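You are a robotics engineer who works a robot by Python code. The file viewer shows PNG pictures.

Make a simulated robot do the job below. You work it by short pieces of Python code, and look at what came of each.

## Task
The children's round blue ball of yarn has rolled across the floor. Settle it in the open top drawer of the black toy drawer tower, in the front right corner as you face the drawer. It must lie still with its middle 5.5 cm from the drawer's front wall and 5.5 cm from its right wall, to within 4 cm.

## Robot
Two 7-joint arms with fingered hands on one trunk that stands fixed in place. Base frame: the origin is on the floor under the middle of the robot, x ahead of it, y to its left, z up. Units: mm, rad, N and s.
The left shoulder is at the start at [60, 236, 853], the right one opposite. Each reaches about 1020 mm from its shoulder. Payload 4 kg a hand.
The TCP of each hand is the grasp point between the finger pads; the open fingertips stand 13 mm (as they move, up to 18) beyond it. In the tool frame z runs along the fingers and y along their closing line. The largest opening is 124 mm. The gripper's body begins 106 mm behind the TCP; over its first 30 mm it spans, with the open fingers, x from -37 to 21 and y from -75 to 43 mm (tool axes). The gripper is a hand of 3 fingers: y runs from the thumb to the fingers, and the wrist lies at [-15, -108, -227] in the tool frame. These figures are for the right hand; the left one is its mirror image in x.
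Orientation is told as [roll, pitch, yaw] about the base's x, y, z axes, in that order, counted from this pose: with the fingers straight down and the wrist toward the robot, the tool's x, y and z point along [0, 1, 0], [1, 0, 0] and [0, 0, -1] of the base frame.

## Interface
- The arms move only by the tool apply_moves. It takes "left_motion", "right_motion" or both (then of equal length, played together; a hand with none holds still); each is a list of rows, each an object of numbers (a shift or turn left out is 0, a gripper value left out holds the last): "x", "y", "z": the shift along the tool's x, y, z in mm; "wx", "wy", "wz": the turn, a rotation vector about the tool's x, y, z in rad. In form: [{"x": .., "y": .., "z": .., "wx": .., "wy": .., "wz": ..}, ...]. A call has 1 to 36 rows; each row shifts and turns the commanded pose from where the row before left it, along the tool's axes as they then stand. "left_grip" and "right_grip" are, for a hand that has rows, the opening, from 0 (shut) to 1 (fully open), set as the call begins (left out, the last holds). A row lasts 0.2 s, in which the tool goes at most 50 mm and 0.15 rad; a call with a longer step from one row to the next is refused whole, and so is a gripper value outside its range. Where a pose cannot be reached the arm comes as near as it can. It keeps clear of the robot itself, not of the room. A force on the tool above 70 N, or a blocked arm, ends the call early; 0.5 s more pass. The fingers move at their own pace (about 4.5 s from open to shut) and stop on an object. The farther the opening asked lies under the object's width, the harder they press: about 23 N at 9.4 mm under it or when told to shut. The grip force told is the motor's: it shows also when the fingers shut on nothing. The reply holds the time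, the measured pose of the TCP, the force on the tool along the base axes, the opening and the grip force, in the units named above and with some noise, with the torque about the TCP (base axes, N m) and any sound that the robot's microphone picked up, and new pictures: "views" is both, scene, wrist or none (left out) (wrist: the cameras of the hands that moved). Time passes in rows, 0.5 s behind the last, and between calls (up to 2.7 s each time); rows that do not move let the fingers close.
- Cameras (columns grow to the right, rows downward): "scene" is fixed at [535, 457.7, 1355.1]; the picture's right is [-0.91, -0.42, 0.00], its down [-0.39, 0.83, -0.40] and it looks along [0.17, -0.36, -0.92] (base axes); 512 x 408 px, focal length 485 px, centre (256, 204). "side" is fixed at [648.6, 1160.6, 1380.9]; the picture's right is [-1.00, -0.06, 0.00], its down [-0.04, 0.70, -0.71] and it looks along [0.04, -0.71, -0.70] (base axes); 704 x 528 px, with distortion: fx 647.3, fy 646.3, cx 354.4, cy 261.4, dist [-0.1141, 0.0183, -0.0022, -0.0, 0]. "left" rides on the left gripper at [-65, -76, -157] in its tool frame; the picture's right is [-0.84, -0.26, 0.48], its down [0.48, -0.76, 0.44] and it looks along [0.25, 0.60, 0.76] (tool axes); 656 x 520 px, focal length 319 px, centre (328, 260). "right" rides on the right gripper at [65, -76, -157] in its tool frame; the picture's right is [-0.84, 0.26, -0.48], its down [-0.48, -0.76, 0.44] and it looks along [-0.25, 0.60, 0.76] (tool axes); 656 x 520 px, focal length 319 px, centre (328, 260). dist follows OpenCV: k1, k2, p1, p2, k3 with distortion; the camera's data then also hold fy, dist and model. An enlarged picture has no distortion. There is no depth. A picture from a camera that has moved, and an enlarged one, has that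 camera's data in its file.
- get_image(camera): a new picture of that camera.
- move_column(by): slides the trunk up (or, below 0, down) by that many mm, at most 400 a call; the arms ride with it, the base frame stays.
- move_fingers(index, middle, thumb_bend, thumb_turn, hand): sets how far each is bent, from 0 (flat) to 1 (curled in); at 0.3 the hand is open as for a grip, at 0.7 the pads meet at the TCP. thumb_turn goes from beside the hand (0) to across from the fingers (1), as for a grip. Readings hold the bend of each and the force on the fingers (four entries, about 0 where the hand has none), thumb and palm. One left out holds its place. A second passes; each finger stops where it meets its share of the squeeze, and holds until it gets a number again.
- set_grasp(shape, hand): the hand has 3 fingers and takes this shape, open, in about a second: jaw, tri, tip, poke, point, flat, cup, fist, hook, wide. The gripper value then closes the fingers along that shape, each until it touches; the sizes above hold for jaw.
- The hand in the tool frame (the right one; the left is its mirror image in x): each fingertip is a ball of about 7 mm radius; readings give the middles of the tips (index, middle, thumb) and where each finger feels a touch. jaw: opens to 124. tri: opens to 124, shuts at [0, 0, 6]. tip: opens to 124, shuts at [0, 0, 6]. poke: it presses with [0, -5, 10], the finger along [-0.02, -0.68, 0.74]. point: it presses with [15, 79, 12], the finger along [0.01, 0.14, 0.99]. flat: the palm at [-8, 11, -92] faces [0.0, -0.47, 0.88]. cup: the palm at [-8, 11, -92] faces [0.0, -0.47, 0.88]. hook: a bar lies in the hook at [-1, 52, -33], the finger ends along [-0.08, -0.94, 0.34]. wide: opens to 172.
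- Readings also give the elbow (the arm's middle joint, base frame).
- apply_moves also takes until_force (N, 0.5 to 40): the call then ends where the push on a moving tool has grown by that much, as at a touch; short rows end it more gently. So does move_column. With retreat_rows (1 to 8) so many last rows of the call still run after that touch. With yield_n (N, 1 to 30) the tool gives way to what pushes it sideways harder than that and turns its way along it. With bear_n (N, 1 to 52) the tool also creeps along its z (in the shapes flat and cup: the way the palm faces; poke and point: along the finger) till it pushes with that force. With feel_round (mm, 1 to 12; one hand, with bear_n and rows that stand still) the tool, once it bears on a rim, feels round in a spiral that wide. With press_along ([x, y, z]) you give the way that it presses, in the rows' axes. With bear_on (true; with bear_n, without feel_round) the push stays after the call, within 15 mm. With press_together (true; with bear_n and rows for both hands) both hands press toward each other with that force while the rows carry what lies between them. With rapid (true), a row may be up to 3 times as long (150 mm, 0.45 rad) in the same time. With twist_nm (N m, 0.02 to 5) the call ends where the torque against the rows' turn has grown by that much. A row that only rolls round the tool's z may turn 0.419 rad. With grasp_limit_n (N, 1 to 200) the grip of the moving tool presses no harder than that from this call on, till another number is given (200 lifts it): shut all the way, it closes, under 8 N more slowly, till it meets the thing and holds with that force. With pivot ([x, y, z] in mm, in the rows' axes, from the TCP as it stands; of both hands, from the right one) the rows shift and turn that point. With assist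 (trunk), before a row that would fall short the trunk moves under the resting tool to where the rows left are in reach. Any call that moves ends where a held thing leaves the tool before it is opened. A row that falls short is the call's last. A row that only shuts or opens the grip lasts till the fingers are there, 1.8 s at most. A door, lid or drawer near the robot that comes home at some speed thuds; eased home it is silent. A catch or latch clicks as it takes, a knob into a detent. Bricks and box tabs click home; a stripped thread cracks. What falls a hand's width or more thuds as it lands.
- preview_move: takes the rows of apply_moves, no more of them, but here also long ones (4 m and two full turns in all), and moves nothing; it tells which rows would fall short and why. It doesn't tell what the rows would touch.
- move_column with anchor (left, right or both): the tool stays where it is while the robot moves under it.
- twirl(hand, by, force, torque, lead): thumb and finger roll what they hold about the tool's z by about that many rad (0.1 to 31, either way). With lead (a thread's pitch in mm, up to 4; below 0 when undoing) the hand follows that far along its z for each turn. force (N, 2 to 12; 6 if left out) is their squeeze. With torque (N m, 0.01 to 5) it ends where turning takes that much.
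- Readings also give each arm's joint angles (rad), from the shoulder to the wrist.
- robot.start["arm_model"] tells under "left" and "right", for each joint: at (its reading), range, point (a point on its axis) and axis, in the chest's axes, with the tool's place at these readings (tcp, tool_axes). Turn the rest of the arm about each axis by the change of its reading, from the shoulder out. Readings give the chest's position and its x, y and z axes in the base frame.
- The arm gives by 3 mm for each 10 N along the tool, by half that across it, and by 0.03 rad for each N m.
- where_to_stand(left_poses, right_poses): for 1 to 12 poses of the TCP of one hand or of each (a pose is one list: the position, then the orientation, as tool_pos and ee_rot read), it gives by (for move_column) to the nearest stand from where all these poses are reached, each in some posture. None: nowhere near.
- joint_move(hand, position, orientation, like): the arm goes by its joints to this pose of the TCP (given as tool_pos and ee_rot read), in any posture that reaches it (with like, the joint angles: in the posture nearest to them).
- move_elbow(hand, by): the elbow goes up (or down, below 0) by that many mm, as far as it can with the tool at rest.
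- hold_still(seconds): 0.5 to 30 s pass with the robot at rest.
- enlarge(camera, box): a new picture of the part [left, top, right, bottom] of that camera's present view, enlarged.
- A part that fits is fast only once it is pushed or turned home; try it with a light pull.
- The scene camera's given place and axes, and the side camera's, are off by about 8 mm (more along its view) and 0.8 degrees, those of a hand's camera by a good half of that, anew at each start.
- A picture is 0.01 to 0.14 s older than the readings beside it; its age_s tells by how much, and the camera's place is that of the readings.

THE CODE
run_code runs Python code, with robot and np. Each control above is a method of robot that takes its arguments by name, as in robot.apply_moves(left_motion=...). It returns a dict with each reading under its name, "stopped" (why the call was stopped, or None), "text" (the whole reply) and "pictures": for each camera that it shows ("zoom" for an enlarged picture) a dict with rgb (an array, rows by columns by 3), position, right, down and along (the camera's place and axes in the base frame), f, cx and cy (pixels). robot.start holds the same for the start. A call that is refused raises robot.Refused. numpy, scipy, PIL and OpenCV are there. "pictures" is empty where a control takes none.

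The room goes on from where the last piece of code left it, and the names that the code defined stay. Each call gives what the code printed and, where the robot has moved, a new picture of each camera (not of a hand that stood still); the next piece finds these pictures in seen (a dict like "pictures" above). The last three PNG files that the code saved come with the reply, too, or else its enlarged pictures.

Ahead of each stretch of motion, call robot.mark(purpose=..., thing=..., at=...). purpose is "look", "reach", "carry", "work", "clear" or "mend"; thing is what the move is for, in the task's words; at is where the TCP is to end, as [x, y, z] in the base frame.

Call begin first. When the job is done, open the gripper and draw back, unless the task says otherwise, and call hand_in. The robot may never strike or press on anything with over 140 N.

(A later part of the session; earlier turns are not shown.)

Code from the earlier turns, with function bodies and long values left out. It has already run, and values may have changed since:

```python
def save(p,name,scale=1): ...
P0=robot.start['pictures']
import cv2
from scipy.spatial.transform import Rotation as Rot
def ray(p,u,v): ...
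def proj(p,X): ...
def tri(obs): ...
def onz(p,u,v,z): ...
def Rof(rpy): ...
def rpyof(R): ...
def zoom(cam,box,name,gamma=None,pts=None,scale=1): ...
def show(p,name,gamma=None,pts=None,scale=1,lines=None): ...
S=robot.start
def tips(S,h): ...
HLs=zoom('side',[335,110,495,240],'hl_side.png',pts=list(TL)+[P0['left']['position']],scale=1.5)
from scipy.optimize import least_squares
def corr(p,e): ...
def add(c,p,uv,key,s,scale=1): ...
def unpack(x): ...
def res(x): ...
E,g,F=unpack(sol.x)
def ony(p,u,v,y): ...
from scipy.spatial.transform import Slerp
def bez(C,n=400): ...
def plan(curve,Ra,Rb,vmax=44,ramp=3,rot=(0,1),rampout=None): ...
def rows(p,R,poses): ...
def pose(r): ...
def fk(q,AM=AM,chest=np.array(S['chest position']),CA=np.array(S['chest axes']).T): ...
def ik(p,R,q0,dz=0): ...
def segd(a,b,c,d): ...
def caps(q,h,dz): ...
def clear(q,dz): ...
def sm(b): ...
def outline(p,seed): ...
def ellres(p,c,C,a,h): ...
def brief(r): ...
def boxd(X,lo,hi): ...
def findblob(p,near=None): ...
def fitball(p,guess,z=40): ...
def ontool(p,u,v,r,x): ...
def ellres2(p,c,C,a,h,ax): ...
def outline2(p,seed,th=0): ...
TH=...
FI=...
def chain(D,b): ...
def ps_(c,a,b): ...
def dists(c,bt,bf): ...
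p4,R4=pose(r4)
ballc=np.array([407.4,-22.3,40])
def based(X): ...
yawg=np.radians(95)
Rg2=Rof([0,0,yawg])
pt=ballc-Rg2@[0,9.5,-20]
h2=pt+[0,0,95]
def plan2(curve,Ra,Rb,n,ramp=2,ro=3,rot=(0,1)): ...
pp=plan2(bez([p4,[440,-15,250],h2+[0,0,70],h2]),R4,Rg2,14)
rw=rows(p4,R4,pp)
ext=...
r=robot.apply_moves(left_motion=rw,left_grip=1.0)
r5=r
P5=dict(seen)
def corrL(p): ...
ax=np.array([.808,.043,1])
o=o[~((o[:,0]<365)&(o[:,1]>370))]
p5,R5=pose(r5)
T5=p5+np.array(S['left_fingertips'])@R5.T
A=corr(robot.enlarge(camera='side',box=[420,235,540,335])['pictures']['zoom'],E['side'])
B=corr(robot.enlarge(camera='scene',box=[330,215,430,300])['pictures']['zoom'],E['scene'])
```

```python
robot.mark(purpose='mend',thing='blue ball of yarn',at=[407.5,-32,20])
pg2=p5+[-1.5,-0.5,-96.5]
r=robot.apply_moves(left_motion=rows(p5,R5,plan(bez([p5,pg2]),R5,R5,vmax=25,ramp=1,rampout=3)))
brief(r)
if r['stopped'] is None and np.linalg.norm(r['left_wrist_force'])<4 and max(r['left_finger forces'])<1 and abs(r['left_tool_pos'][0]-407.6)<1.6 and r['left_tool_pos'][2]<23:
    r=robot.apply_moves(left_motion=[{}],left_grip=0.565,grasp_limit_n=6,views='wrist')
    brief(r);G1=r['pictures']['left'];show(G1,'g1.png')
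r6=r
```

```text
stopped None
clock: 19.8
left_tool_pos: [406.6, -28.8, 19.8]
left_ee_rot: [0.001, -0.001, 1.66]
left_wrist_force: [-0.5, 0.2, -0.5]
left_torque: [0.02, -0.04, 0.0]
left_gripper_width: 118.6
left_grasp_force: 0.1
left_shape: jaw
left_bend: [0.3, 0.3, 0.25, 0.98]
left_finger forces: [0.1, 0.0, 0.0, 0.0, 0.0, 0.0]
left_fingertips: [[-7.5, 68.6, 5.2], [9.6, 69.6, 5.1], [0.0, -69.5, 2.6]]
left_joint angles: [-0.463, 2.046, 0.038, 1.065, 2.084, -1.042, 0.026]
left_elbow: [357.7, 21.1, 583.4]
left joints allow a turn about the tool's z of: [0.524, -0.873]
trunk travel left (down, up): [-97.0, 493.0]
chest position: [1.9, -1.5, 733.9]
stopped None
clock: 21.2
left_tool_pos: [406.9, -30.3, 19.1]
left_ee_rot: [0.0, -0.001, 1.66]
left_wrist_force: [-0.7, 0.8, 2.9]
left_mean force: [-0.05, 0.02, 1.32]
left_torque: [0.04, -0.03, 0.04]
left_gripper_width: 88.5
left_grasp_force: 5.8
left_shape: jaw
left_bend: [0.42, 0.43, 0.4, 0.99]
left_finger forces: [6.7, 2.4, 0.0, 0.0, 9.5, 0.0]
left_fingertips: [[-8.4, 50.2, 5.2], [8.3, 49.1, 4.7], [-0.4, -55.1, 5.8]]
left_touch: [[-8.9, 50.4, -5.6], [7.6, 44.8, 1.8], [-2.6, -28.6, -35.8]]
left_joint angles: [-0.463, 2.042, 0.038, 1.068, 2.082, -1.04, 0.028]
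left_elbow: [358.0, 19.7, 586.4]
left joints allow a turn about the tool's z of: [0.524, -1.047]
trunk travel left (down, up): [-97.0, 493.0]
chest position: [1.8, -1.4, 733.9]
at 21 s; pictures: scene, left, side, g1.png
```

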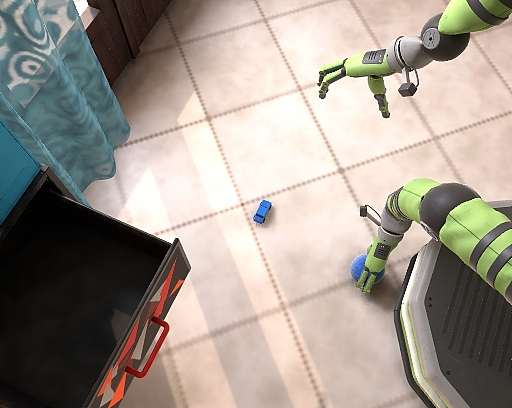

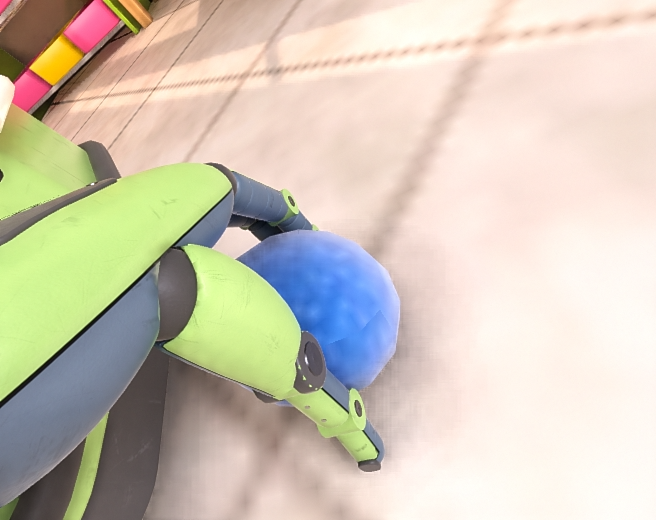

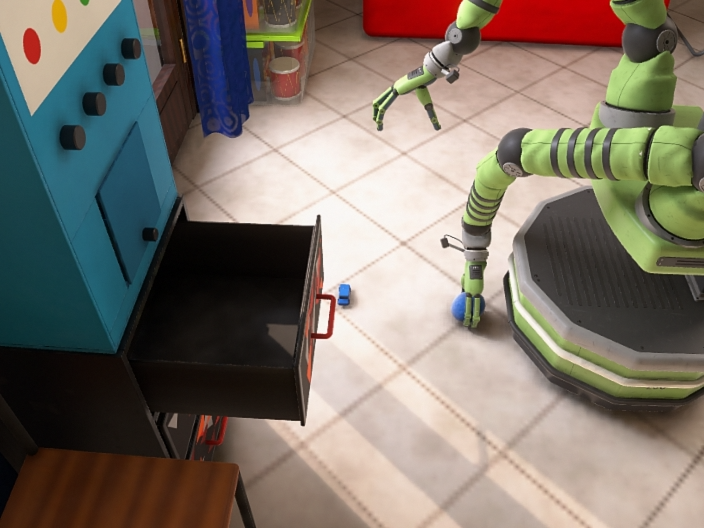

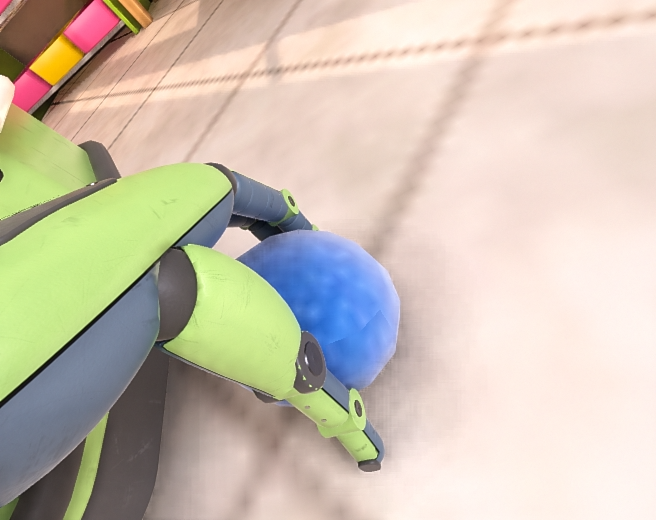

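```python
def short(r):
    print(r['stopped'],r['clock'],'pos',r['left_tool_pos'],'F',r.get('left_mean force',r['left_wrist_force']),'w',r['left_gripper_width'],'gf',r['left_grasp_force'],'bend',r['left_bend'],'ff',r['left_finger forces'])
    print('   tips',r['left_fingertips'],'touch',r.get('left_touch'))
def inhand(p,r,g=(0,8,-21)):
    P,R=pose(r);pl=corrL(p)
    a=np.asarray(p['rgb']).astype(int);m=(((a[...,2]-a[...,0])>25)&((a[...,2]-a[...,1])>18)&(a[...,2]>1.0*a[...,1])).astype(np.uint8)
    m=cv2.morphologyEx(m,cv2.MORPH_OPEN,np.ones((5,5)));n,l=cv2.connectedComponents(m);m=(l==l[280,335]).astype(np.uint8)
    ys,xs=np.nonzero(m)
    return dict(right=xs.max(),top=ys[(xs>325)].min(),diag=(xs-ys).max(),diag2=(xs+ys)[ys<380].max())
print(inhand(G1,r6),inhand(seen['left'],r6))
r=robot.hold_still(seconds=1.0);short(r)
G2=robot.get_image(camera='left')['pictures']['left'];print(inhand(G2,r))
p6,R6=pose(r);T6=tips(r,'left')
A=corr(robot.enlarge(camera='side',box=[420,255,520,345])['pictures']['zoom'],E['side']);show(A,'a.png',pts=list(T6)+[ballc],scale=1.5)
B=corr(robot.enlarge(camera='scene',box=[330,225,420,305])['pictures']['zoom'],E['scene']);show(B,'b.png',pts=list(T6)+[ballc],scale=2)
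zoom('left',[160,150,460,490],'c.png',scale=1.5);
```

```text
{'right': np.int64(398), 'top': np.int64(232), 'diag': np.int64(115), 'diag2': np.int64(752)} {'right': np.int64(399), 'top': np.int64(232), 'diag': np.int64(115), 'diag2': np.int64(752)}
None 22.2 pos [406.5, -30.5, 18.8] F [-0.36, 0.87, 2.43] w 85.9 gf 6.0 bend [0.44, 0.45, 0.41, 0.99] ff [3.0, 0.9, 0.0, 0.0, 4.3, 0.1]
   tips [[-7.5, 47.4, 5.0], [8.6, 45.7, 4.2], [-0.1, -52.0, 6.3]] touch [[-8.1, 46.9, -5.1], [7.1, 40.7, 0.9], [-0.8, -31.6, -20.5]]
{'right': np.int64(398), 'top': np.int64(234), 'diag': np.int64(115), 'diag2': np.int64(747)}
at 22 s; pictures: scene, side, a.png, b.png, c.png
```

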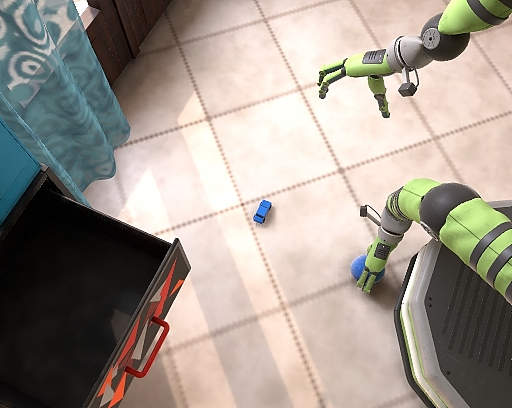

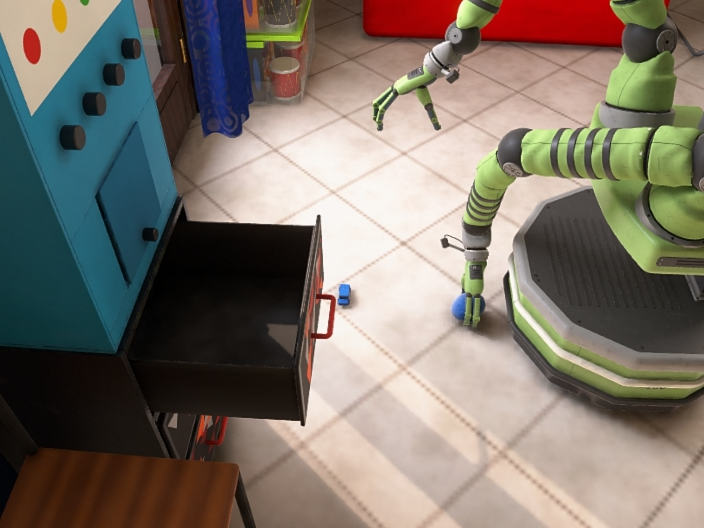

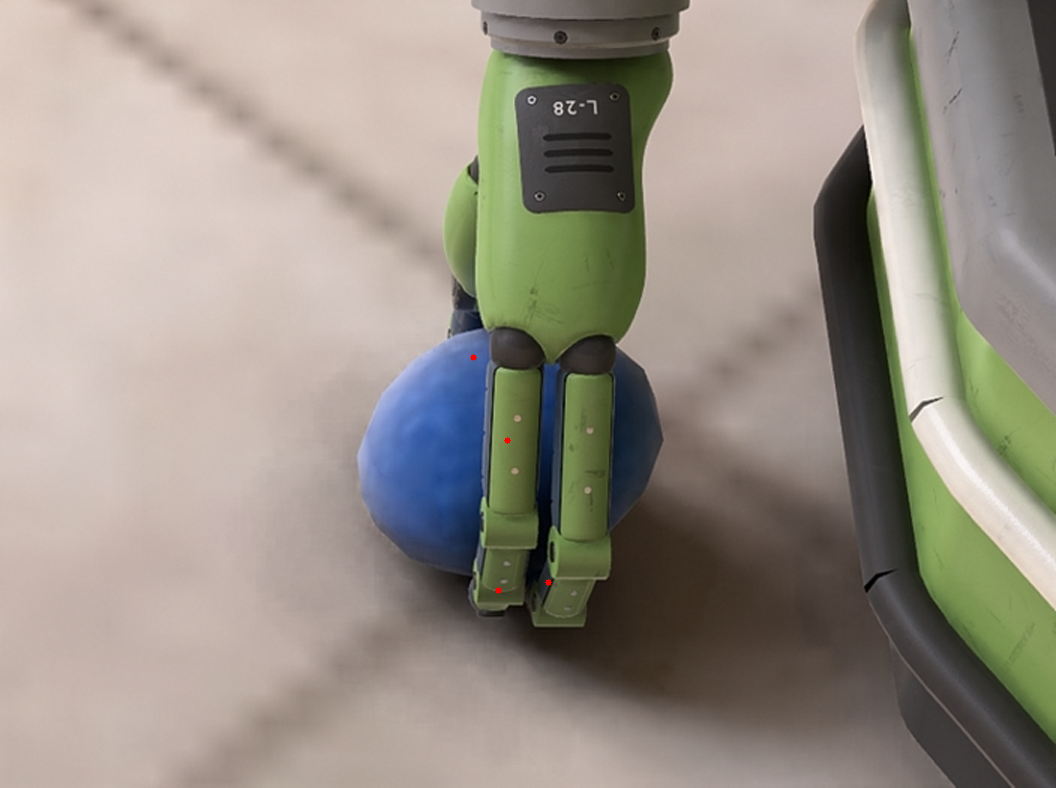

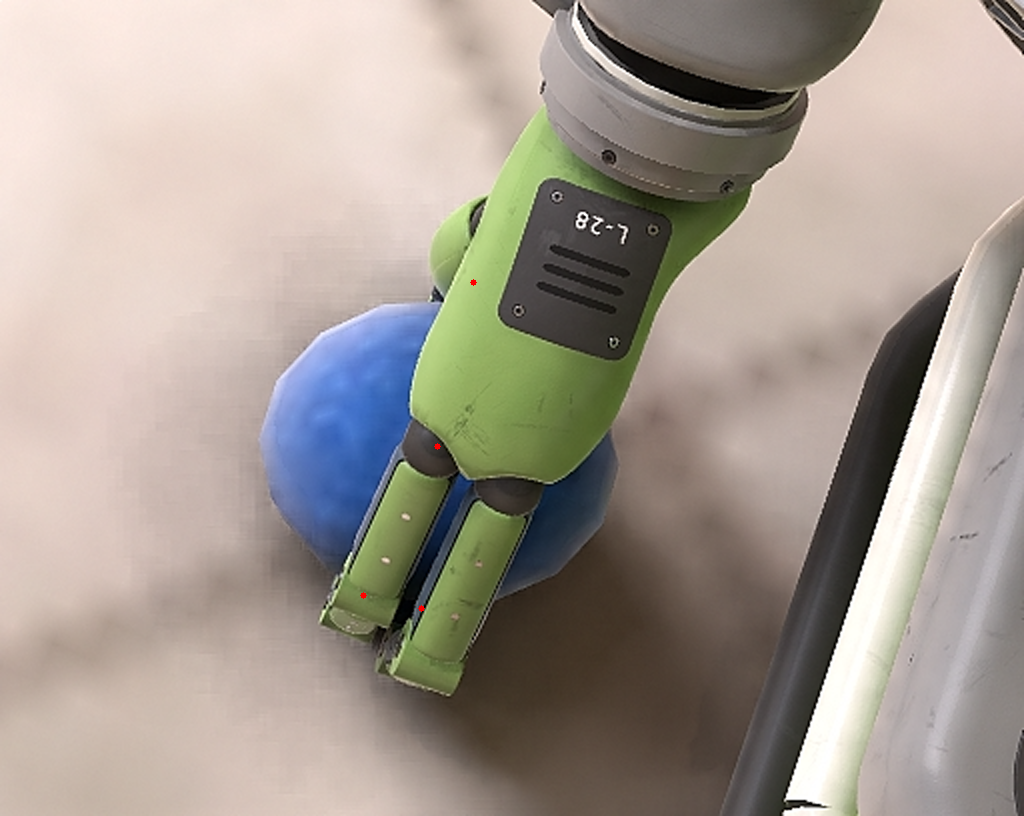

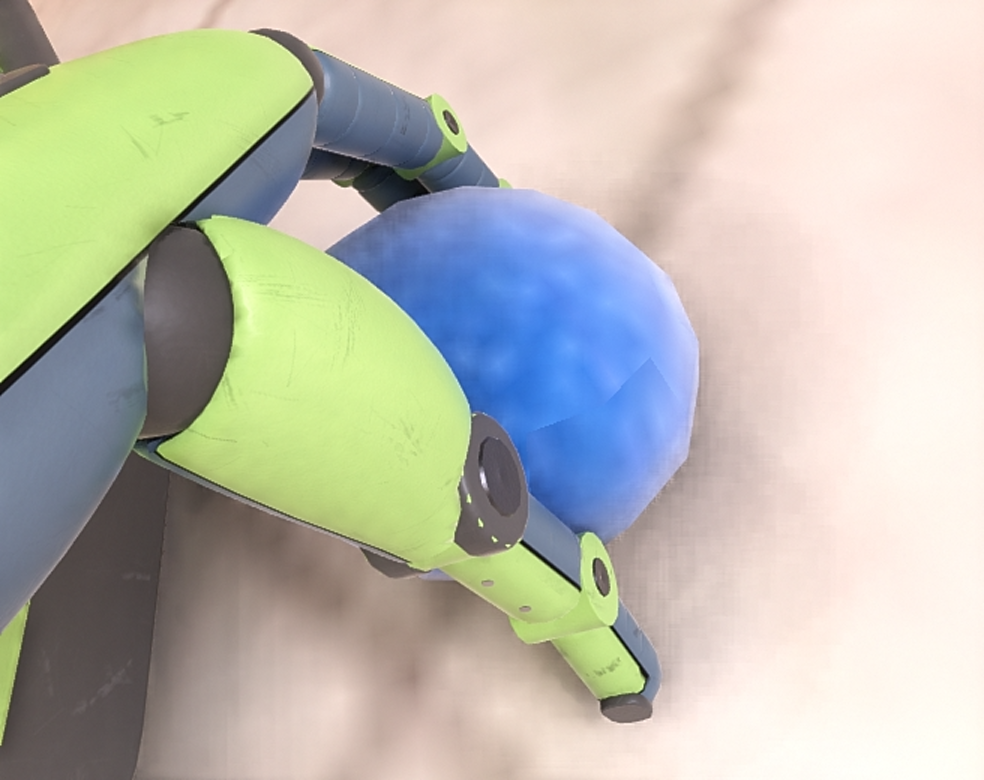

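```python
for i in range(2):
    r=robot.hold_still(seconds=0.5);short(r)
    G2=robot.get_image(camera='left')['pictures']['left'];print(inhand(G2,r))
p6,R6=pose(r);T6=tips(r,'left')
A=corr(robot.enlarge(camera='side',box=[420,255,520,345])['pictures']['zoom'],E['side']);show(A,'a.png',pts=list(T6)+[ballc],scale=1.5)
B=corr(robot.enlarge(camera='scene',box=[330,225,420,305])['pictures']['zoom'],E['scene']);show(B,'b.png',pts=list(T6)+[ballc],scale=2)
zoom('left',[160,150,460,490],'c.png',scale=1.5);
```

```text
None 22.7 pos [406.6, -30.4, 18.7] F [-0.46, 1.06, 2.1] w 85.2 gf 5.9 bend [0.45, 0.45, 0.4, 0.99] ff [2.6, 0.4, 0.0, 0.0, 2.9, 0.0]
   tips [[-8.5, 45.2, 4.1], [8.6, 45.7, 4.2], [0.0, -49.2, 7.9]] touch [[-8.6, 44.5, -5.5], [7.3, 39.7, 1.2], [-0.7, -31.7, -19.2]]
{'right': np.int64(399), 'top': np.int64(235), 'diag': np.int64(114), 'diag2': np.int64(748)}
None 23.2 pos [406.3, -29.9, 19.8] F [0.18, 0.59, 1.27] w 84.2 gf 6.2 bend [0.46, 0.46, 0.41, 0.99] ff [4.3, 0.6, 0.1, 0.0, 6.3, 0.0]
   tips [[-8.0, 44.9, 3.5], [8.8, 45.2, 4.3], [0.4, -53.2, 5.4]] touch [[-8.0, 45.1, -4.7], [5.7, 40.3, 1.9], [-0.5, -29.0, -20.1]]
{'right': np.int64(399), 'top': np.int64(234), 'diag': np.int64(115), 'diag2': np.int64(745)}
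at 23 s; pictures: scene, side, a.png, b.png, c.png
```

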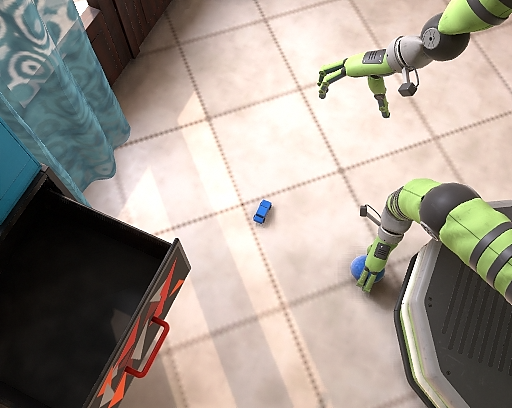

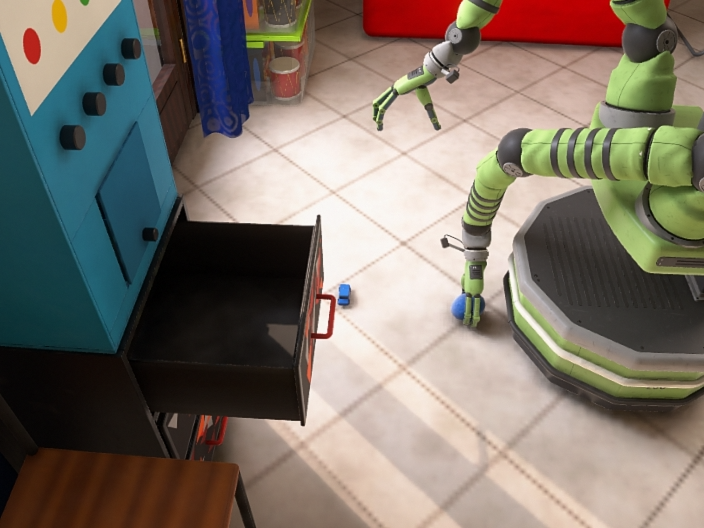

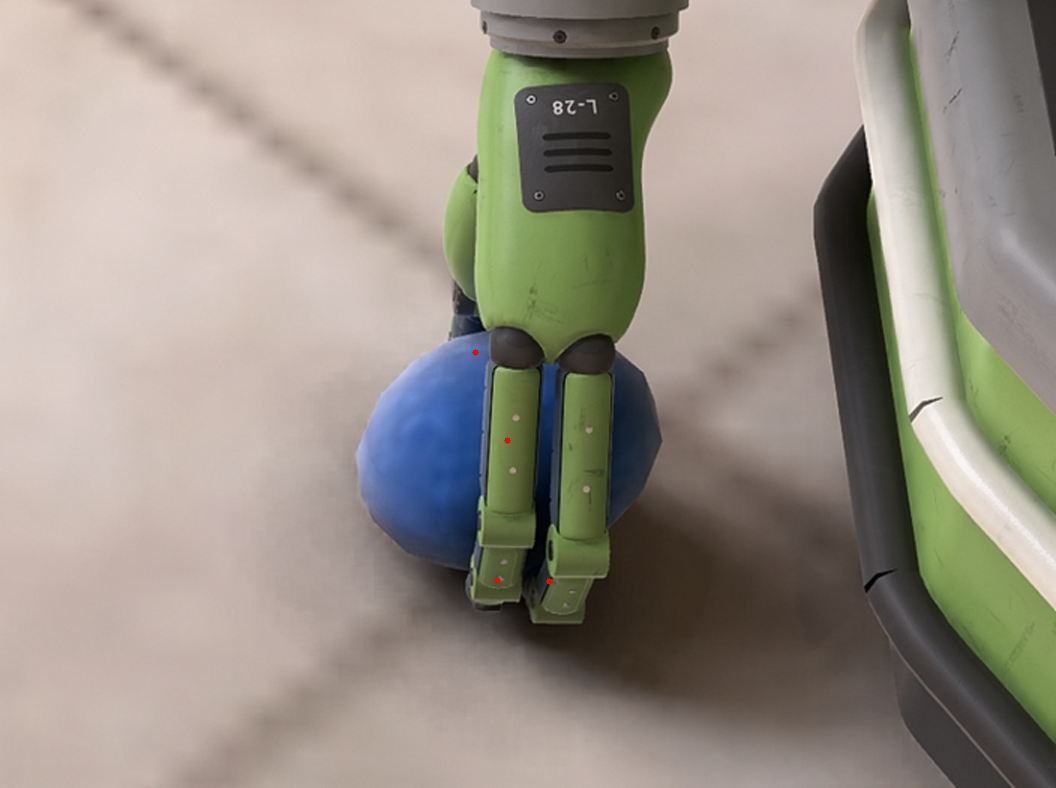

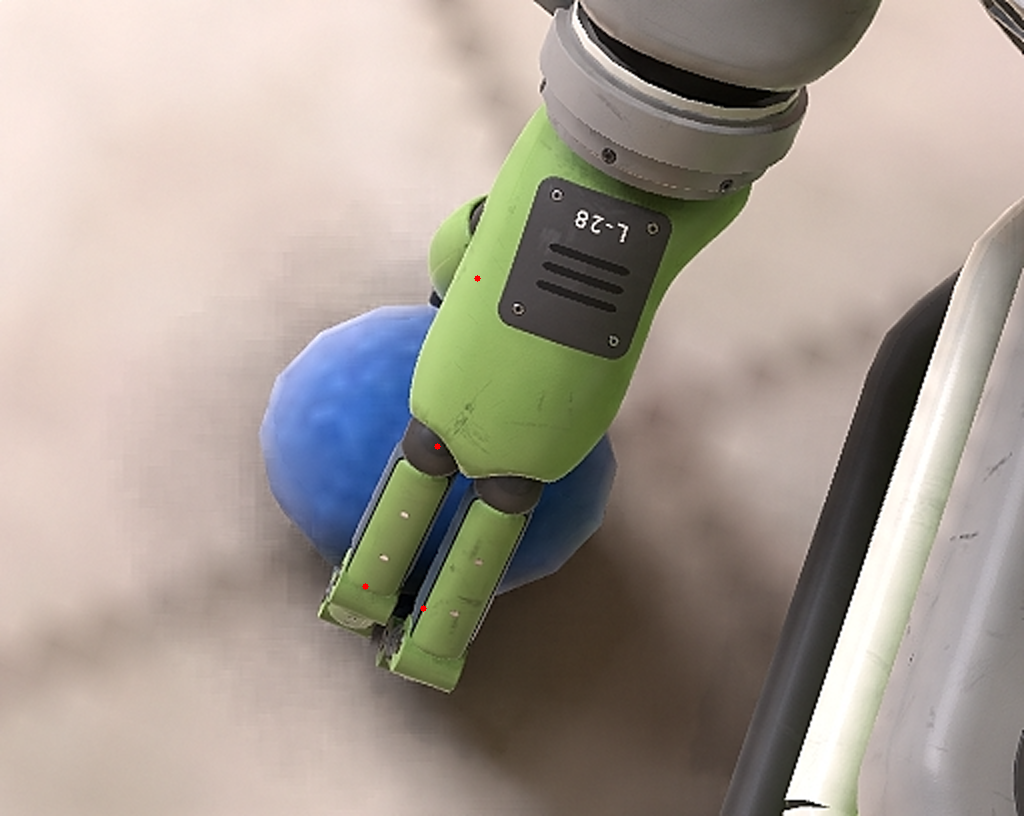

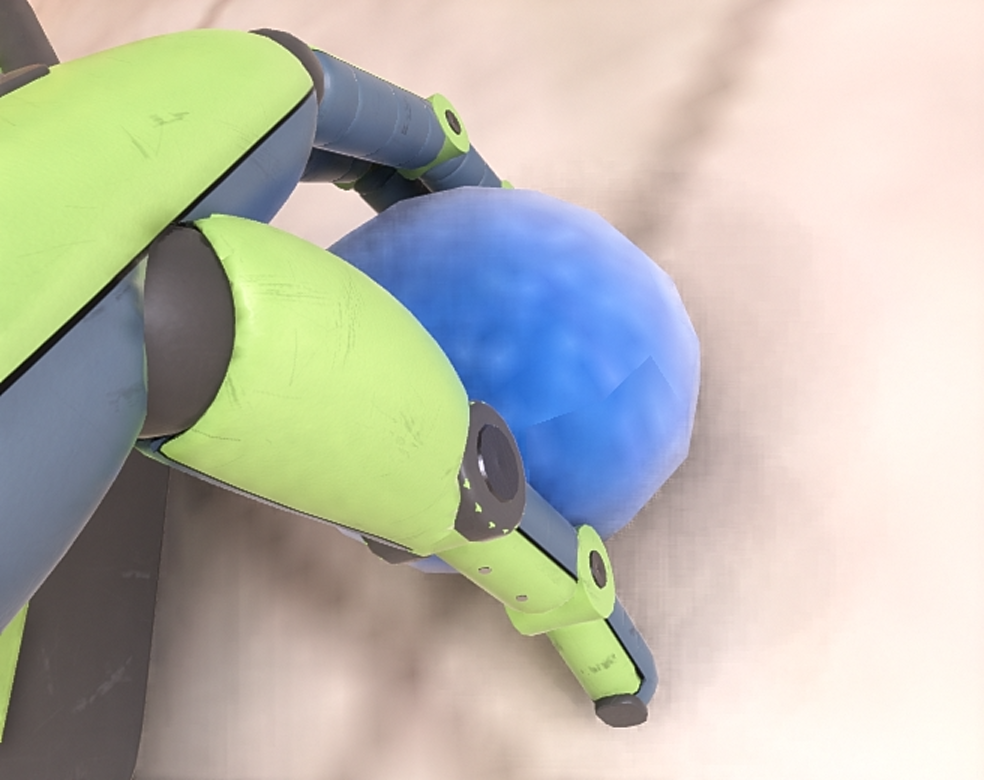

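```python
robot.mark(purpose='carry',thing='blue ball of yarn',at=[838,336,455])
pa=p6+[25,3,28]
r=robot.apply_moves(left_motion=rows(p6,R6,[(p6+[1,0,8],R6),(p6+[11,1,19],R6),(pa,R6)]),views='wrist')
short(r);print(inhand(r['pictures']['left'],r))
r=robot.hold_still(seconds=0.5);short(r)
G2=robot.get_image(camera='left')['pictures']['left'];print(inhand(G2,r))
p7,R7=pose(r);T6=tips(r,'left')
A=corr(robot.enlarge(camera='side',box=[412,249,512,339])['pictures']['zoom'],E['side']);show(A,'a.png',pts=list(T6)+[p7+R7@[0,7,-21]],scale=1.5)
B=corr(robot.enlarge(camera='scene',box=[323,225,413,305])['pictures']['zoom'],E['scene']);show(B,'b.png',pts=list(T6)+[p7+R7@[0,7,-21]],scale=2)
zoom('left',[160,150,460,490],'c.png',scale=1.5);
```

```text
None 24.3 pos [432.2, -28.3, 46.7] F [0.2, 0.0, -0.5] w 82.7 gf 6.5 bend [0.45, 0.46, 0.42, 1.0] ff [3.9, 0.3, 0.0, 0.0, 4.5, 0.0]
   tips [[-8.0, 44.9, 3.5], [9.9, 44.5, 5.1], [1.1, -50.1, 5.1]] touch [[-8.3, 45.6, -5.1], [7.4, 41.1, -0.3], [-1.7, -26.9, -19.2]]
{'right': np.int64(398), 'top': np.int64(233), 'diag': np.int64(118), 'diag2': np.int64(738)}
None 24.8 pos [432.2, -28.1, 46.8] F [-0.43, 0.31, -0.38] w 82.9 gf 6.0 bend [0.46, 0.46, 0.42, 1.0] ff [3.3, 0.6, 0.0, 0.1, 4.0, 0.0]
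   tips [[-8.0, 44.9, 3.5], [9.7, 43.3, 4.8], [1.0, -49.2, 5.7]] touch [[-7.8, 45.1, -5.2], [7.7, 40.0, 0.6], [-2.5, -25.9, -19.0]]
{'right': np.int64(399), 'top': np.int64(233), 'diag': np.int64(118), 'diag2': np.int64(737)}
at 25 s; pictures: scene, left, side, a.png, b.png, c.png
```

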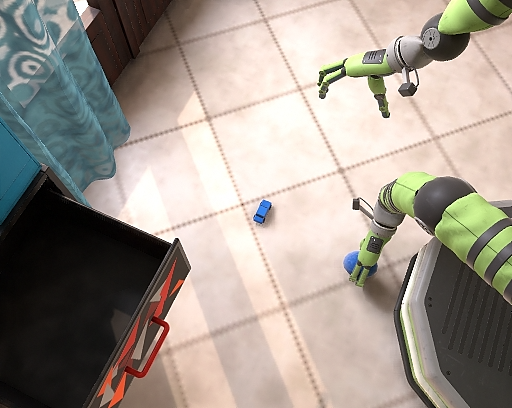

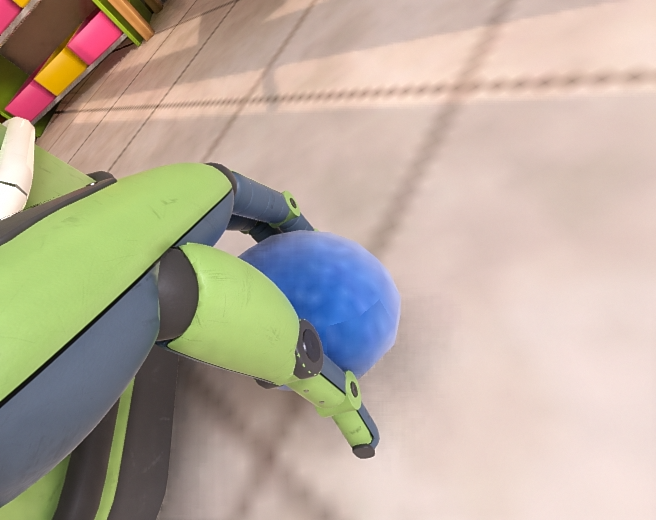

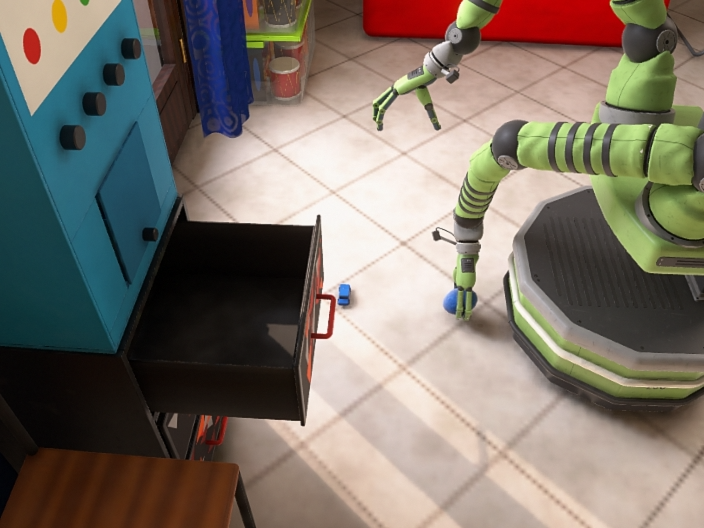

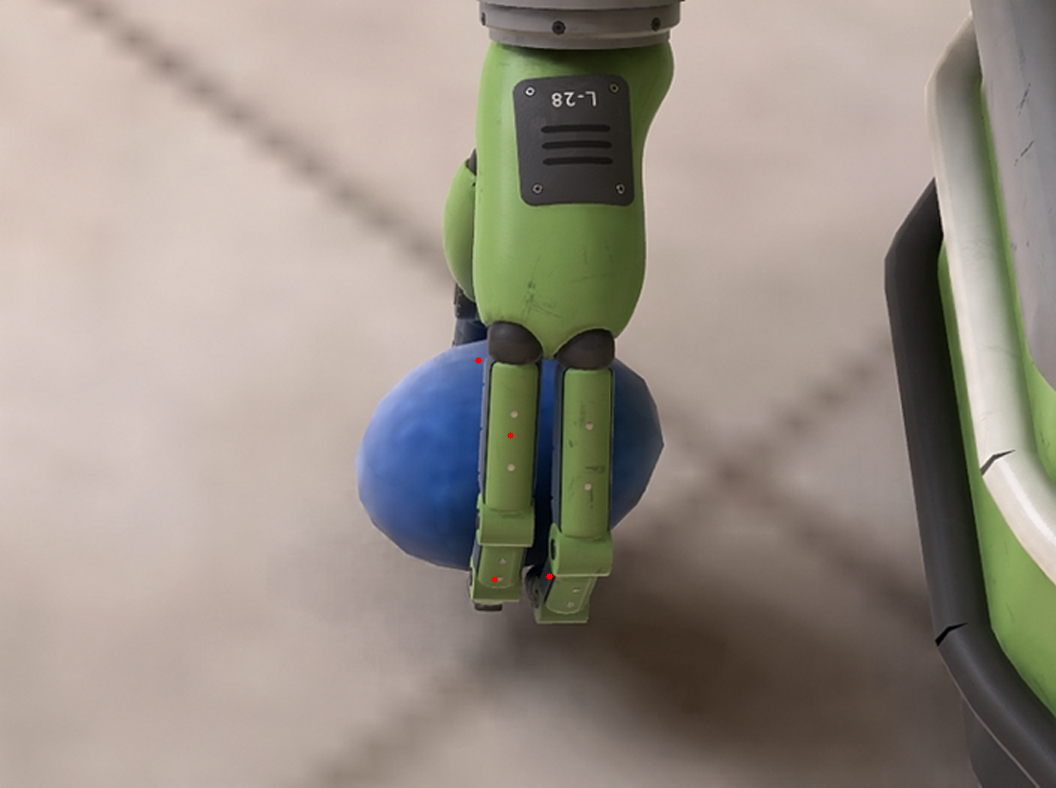

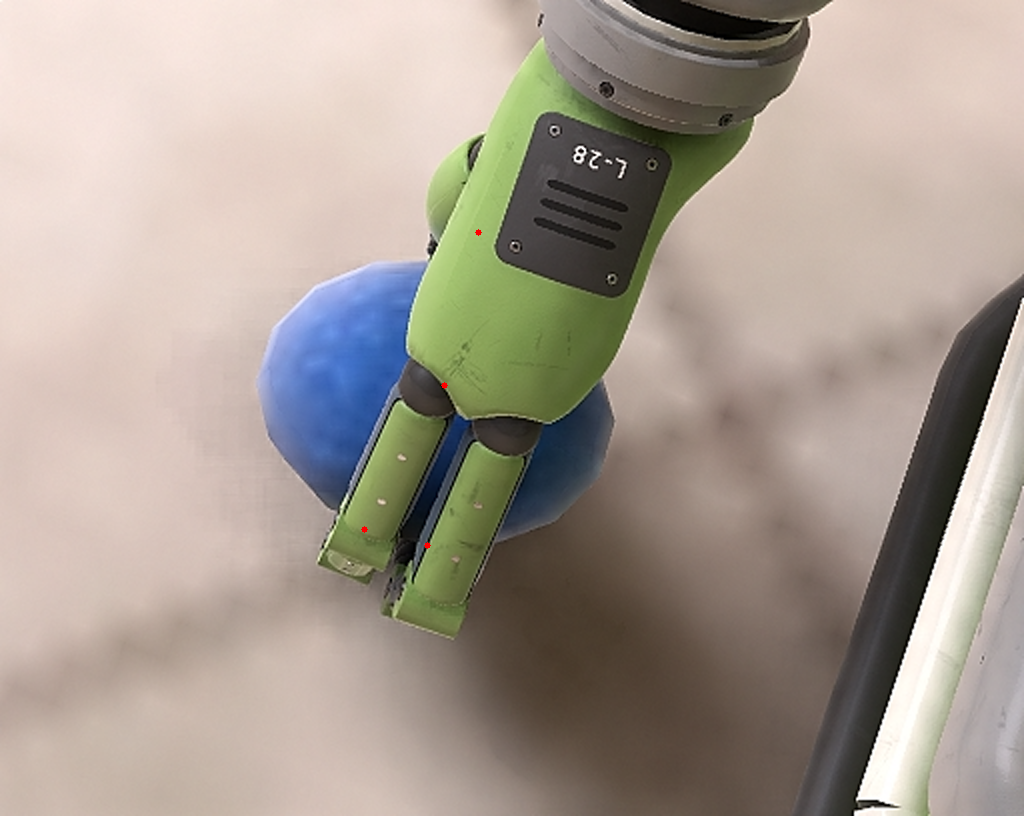

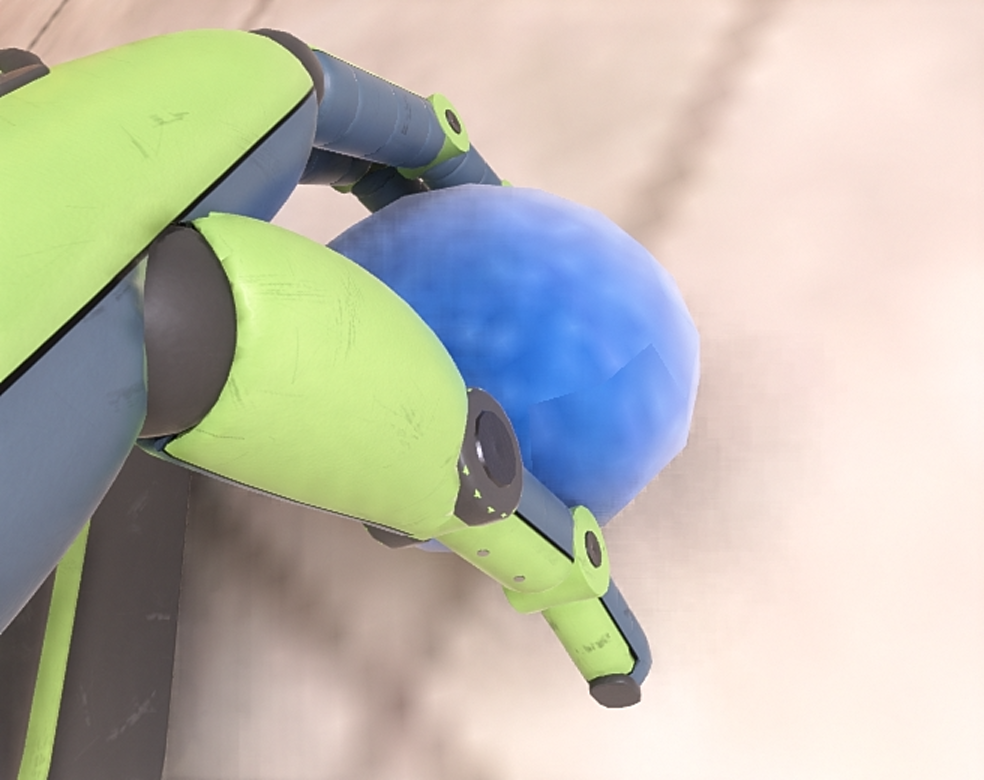

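```python
for i in range(2):
    r=robot.hold_still(seconds=1.0);short(r)
    G2=robot.get_image(camera='left')['pictures']['left'];print(inhand(G2,r))
p7,R7=pose(r);T6=tips(r,'left')
A=corr(robot.enlarge(camera='side',box=[412,249,512,339])['pictures']['zoom'],E['side']);show(A,'a.png',pts=list(T6)+[p7+R7@[0,7,-21]],scale=1.5)
B=corr(robot.enlarge(camera='scene',box=[323,225,413,305])['pictures']['zoom'],E['scene']);show(B,'b.png',pts=list(T6)+[p7+R7@[0,7,-21]],scale=2)
zoom('left',[160,150,460,490],'c.png',scale=1.5);
```

```text
None 25.8 pos [432.1, -28.1, 46.7] F [0.17, -0.07, -0.34] w 81.7 gf 6.5 bend [0.47, 0.47, 0.42, 0.99] ff [3.2, 0.6, 0.0, 0.1, 4.0, 0.1]
   tips [[-9.3, 43.4, 3.8], [9.6, 42.7, 5.0], [0.0, -48.0, 5.4]] touch [[-8.2, 42.9, -3.3], [6.9, 38.2, 0.7], [-1.8, -24.7, -19.1]]
{'right': np.int64(400), 'top': np.int64(235), 'diag': np.int64(117), 'diag2': np.int64(739)}
None 26.8 pos [432.2, -28.1, 46.7] F [-0.13, 0.16, -0.71] w 81.7 gf 6.3 bend [0.47, 0.47, 0.42, 0.99] ff [2.9, 0.6, 0.0, 0.1, 3.6, 0.0]
   tips [[-8.9, 43.1, 4.7], [9.6, 42.7, 5.0], [0.0, -48.0, 5.4]] touch [[-7.7, 42.3, -3.8], [7.1, 37.6, 1.4], [-2.2, -24.7, -19.3]]
{'right': np.int64(400), 'top': np.int64(235), 'diag': np.int64(117), 'diag2': np.int64(738)}
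at 27 s; pictures: scene, side, a.png, b.png, c.png
```

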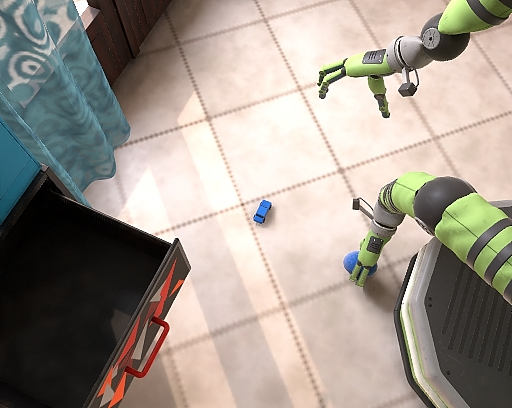

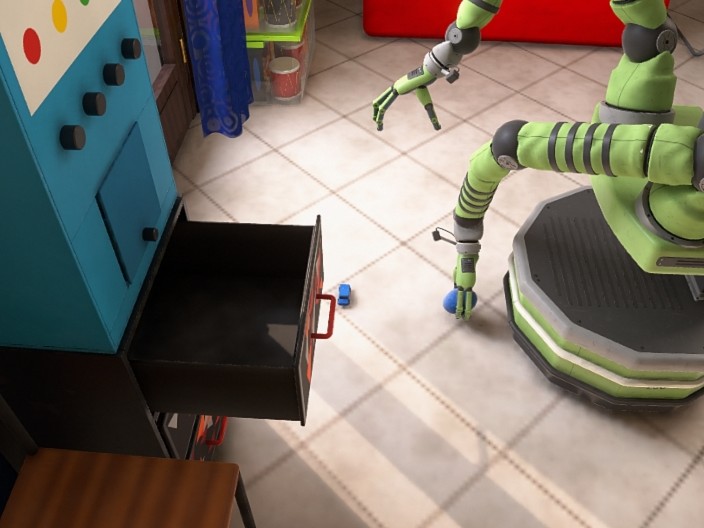

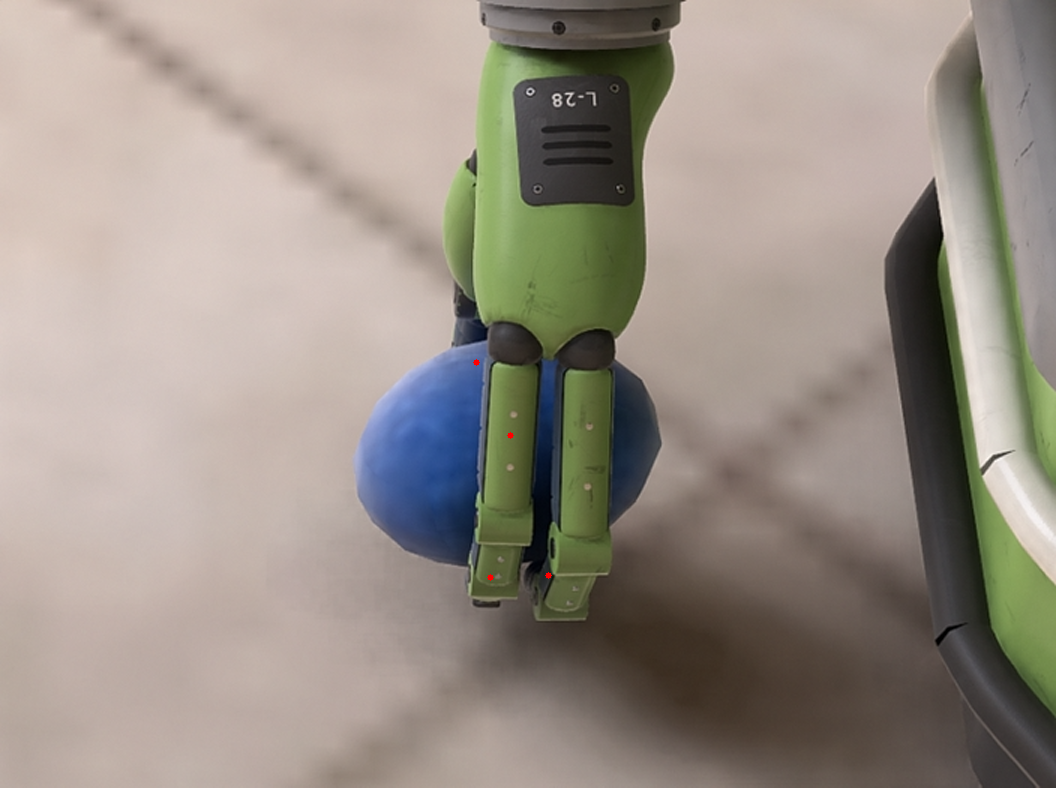

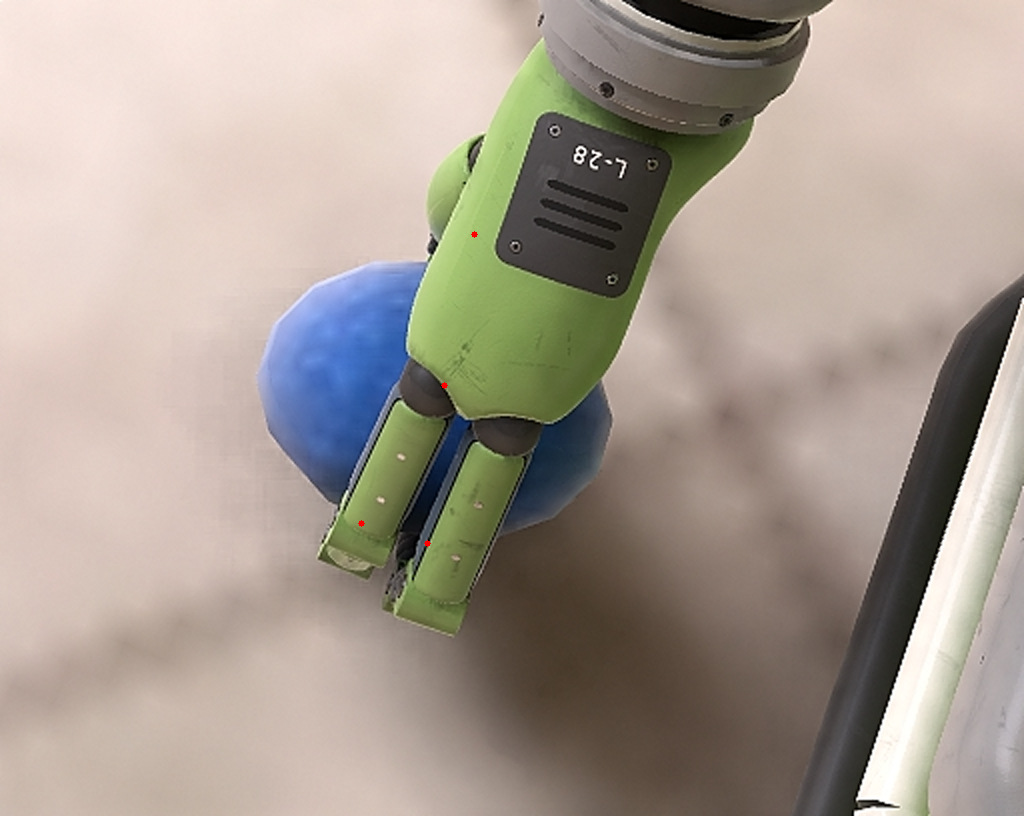

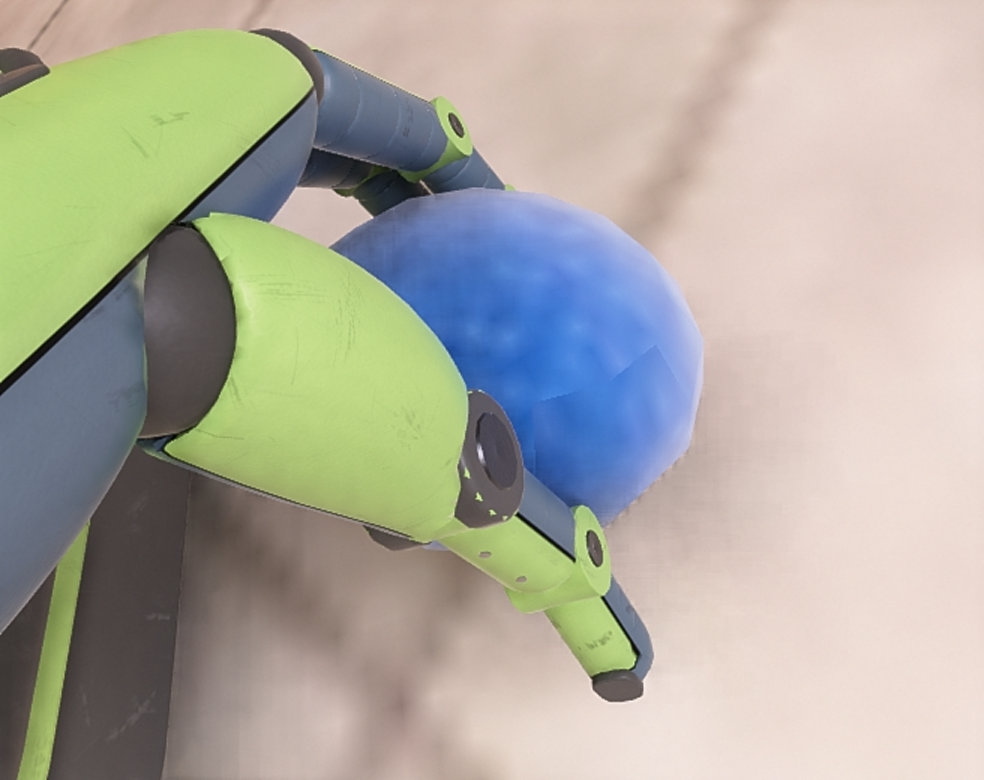

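```python
cH=corr(HLs,E['side'])
print([ontool(cH,u/1.5,v/1.5,S,15).round() for u,v in((573,200),(700,347),(637,273),(650,88),(828,280),(985,145),(680,30))])
axv=np.array([0,.604,.797]);W=np.array([15,-108,-227.]);e1=np.array([1,0,0.]);e2=np.cross(axv,e1)
def handpts(bt,bf):
    L=[]
    for t,rad in((105,31),(90,32),(70,33),(50,36),(25,40)):
        for a in np.linspace(0,2*np.pi,24,endpoint=False): L.append((W+t*axv+rad*(np.cos(a)*e1+np.sin(a)*e2),0,'flange'))
    L.append((W,46,'wrist'));L.append((np.array([-69,-85,-168.]),22,'cam'));L.append((np.array([-40,-78,-172.]),10,'bracket'))
    for (y,z),rad in zip(chain(TH,bt),(15,12,10)): L.append((np.array([0,y,z]),rad,'thumb'))
    for (y,z) in chain(FI,bf):
        for x in(-11,11): L.append((np.array([x,y,z]),10,'finger'))
    L.append((np.array([0,9,-20.]),49,'ball'))
    return L
boxes=[([762,259,420],[772,605,598]),([772,269,425],[777,598,581]),([772,269,425],[1030,275,581])]
def clr(p,R,bt=.33,bf=.33):
    o={}
    for v,rad,n in handpts(bt,bf):
        X=p+R@v;o[n]=min(o.get(n,999),round(min(boxd(X,*b) for b in boxes)-rad))
    return o
for yaw in(35,45,55):
  for tl in(5,8):
    for bc in([838,336],[842,338]):
        Rr=Rof([0,np.radians(tl),np.radians(yaw)]);p=np.r_[bc,473]-Rr@[0,9,-20]
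        print(yaw,tl,bc,p.round(),clr(p,Rr))
```

```text
[array([  15.,  -26., -161.]), array([  15.,  -60., -119.]), array([  15.,  -43., -140.]), array([  15.,  -41., -192.]), array([  15.,  -89., -140.]), array([  15., -121., -179.]), array([  15.,  -47., -208.])]
35 5 [838, 336] [829. 330. 454.] {'flange': 0, 'wrist': 46, 'cam': 34, 'bracket': 35, 'thumb': -10, 'finger': 64, 'ball': 12}
35 5 [842, 338] [833. 332. 454.] {'flange': 0, 'wrist': 46, 'cam': 36, 'bracket': 37, 'thumb': -6, 'finger': 66, 'ball': 14}
35 8 [838, 336] [828. 329. 454.] {'flange': 0, 'wrist': 50, 'cam': 38, 'bracket': 42, 'thumb': -10, 'finger': 66, 'ball': 12}
35 8 [842, 338] [832. 331. 454.] {'flange': 3, 'wrist': 50, 'cam': 37, 'bracket': 45, 'thumb': -7, 'finger': 68, 'ball': 14}
45 5 [838, 336] [830. 328. 454.] {'flange': 0, 'wrist': 46, 'cam': 39, 'bracket': 43, 'thumb': -2, 'finger': 70, 'ball': 12}
45 5 [842, 338] [834. 330. 454.] {'flange': 0, 'wrist': 45, 'cam': 38, 'bracket': 42, 'thumb': 0, 'finger': 72, 'ball': 14}
45 8 [838, 336] [830. 328. 454.] {'flange': 1, 'wrist': 50, 'cam': 39, 'bracket': 45, 'thumb': -2, 'finger': 73, 'ball': 12}
45 8 [842, 338] [834. 330. 454.] {'flange': 4, 'wrist': 50, 'cam': 38, 'bracket': 45, 'thumb': 0, 'finger': 75, 'ball': 14}
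55 5 [838, 336] [832. 327. 454.] {'flange': 0, 'wrist': 45, 'cam': 39, 'bracket': 43, 'thumb': -10, 'finger': 64, 'ball': 12}
55 5 [842, 338] [836. 329. 454.] {'flange': 2, 'wrist': 45, 'cam': 38, 'bracket': 43, 'thumb': -8, 'finger': 68, 'ball': 14}
55 8 [838, 336] [831. 326. 454.] {'flange': 3, 'wrist': 50, 'cam': 39, 'bracket': 45, 'thumb': -10, 'finger': 66, 'ball': 12}
55 8 [842, 338] [835. 328. 454.] {'flange': 7, 'wrist': 51, 'cam': 38, 'bracket': 45, 'thumb': -9, 'finger': 70, 'ball': 14}
at 27 s; pictures: none, as the robot has not moved
```

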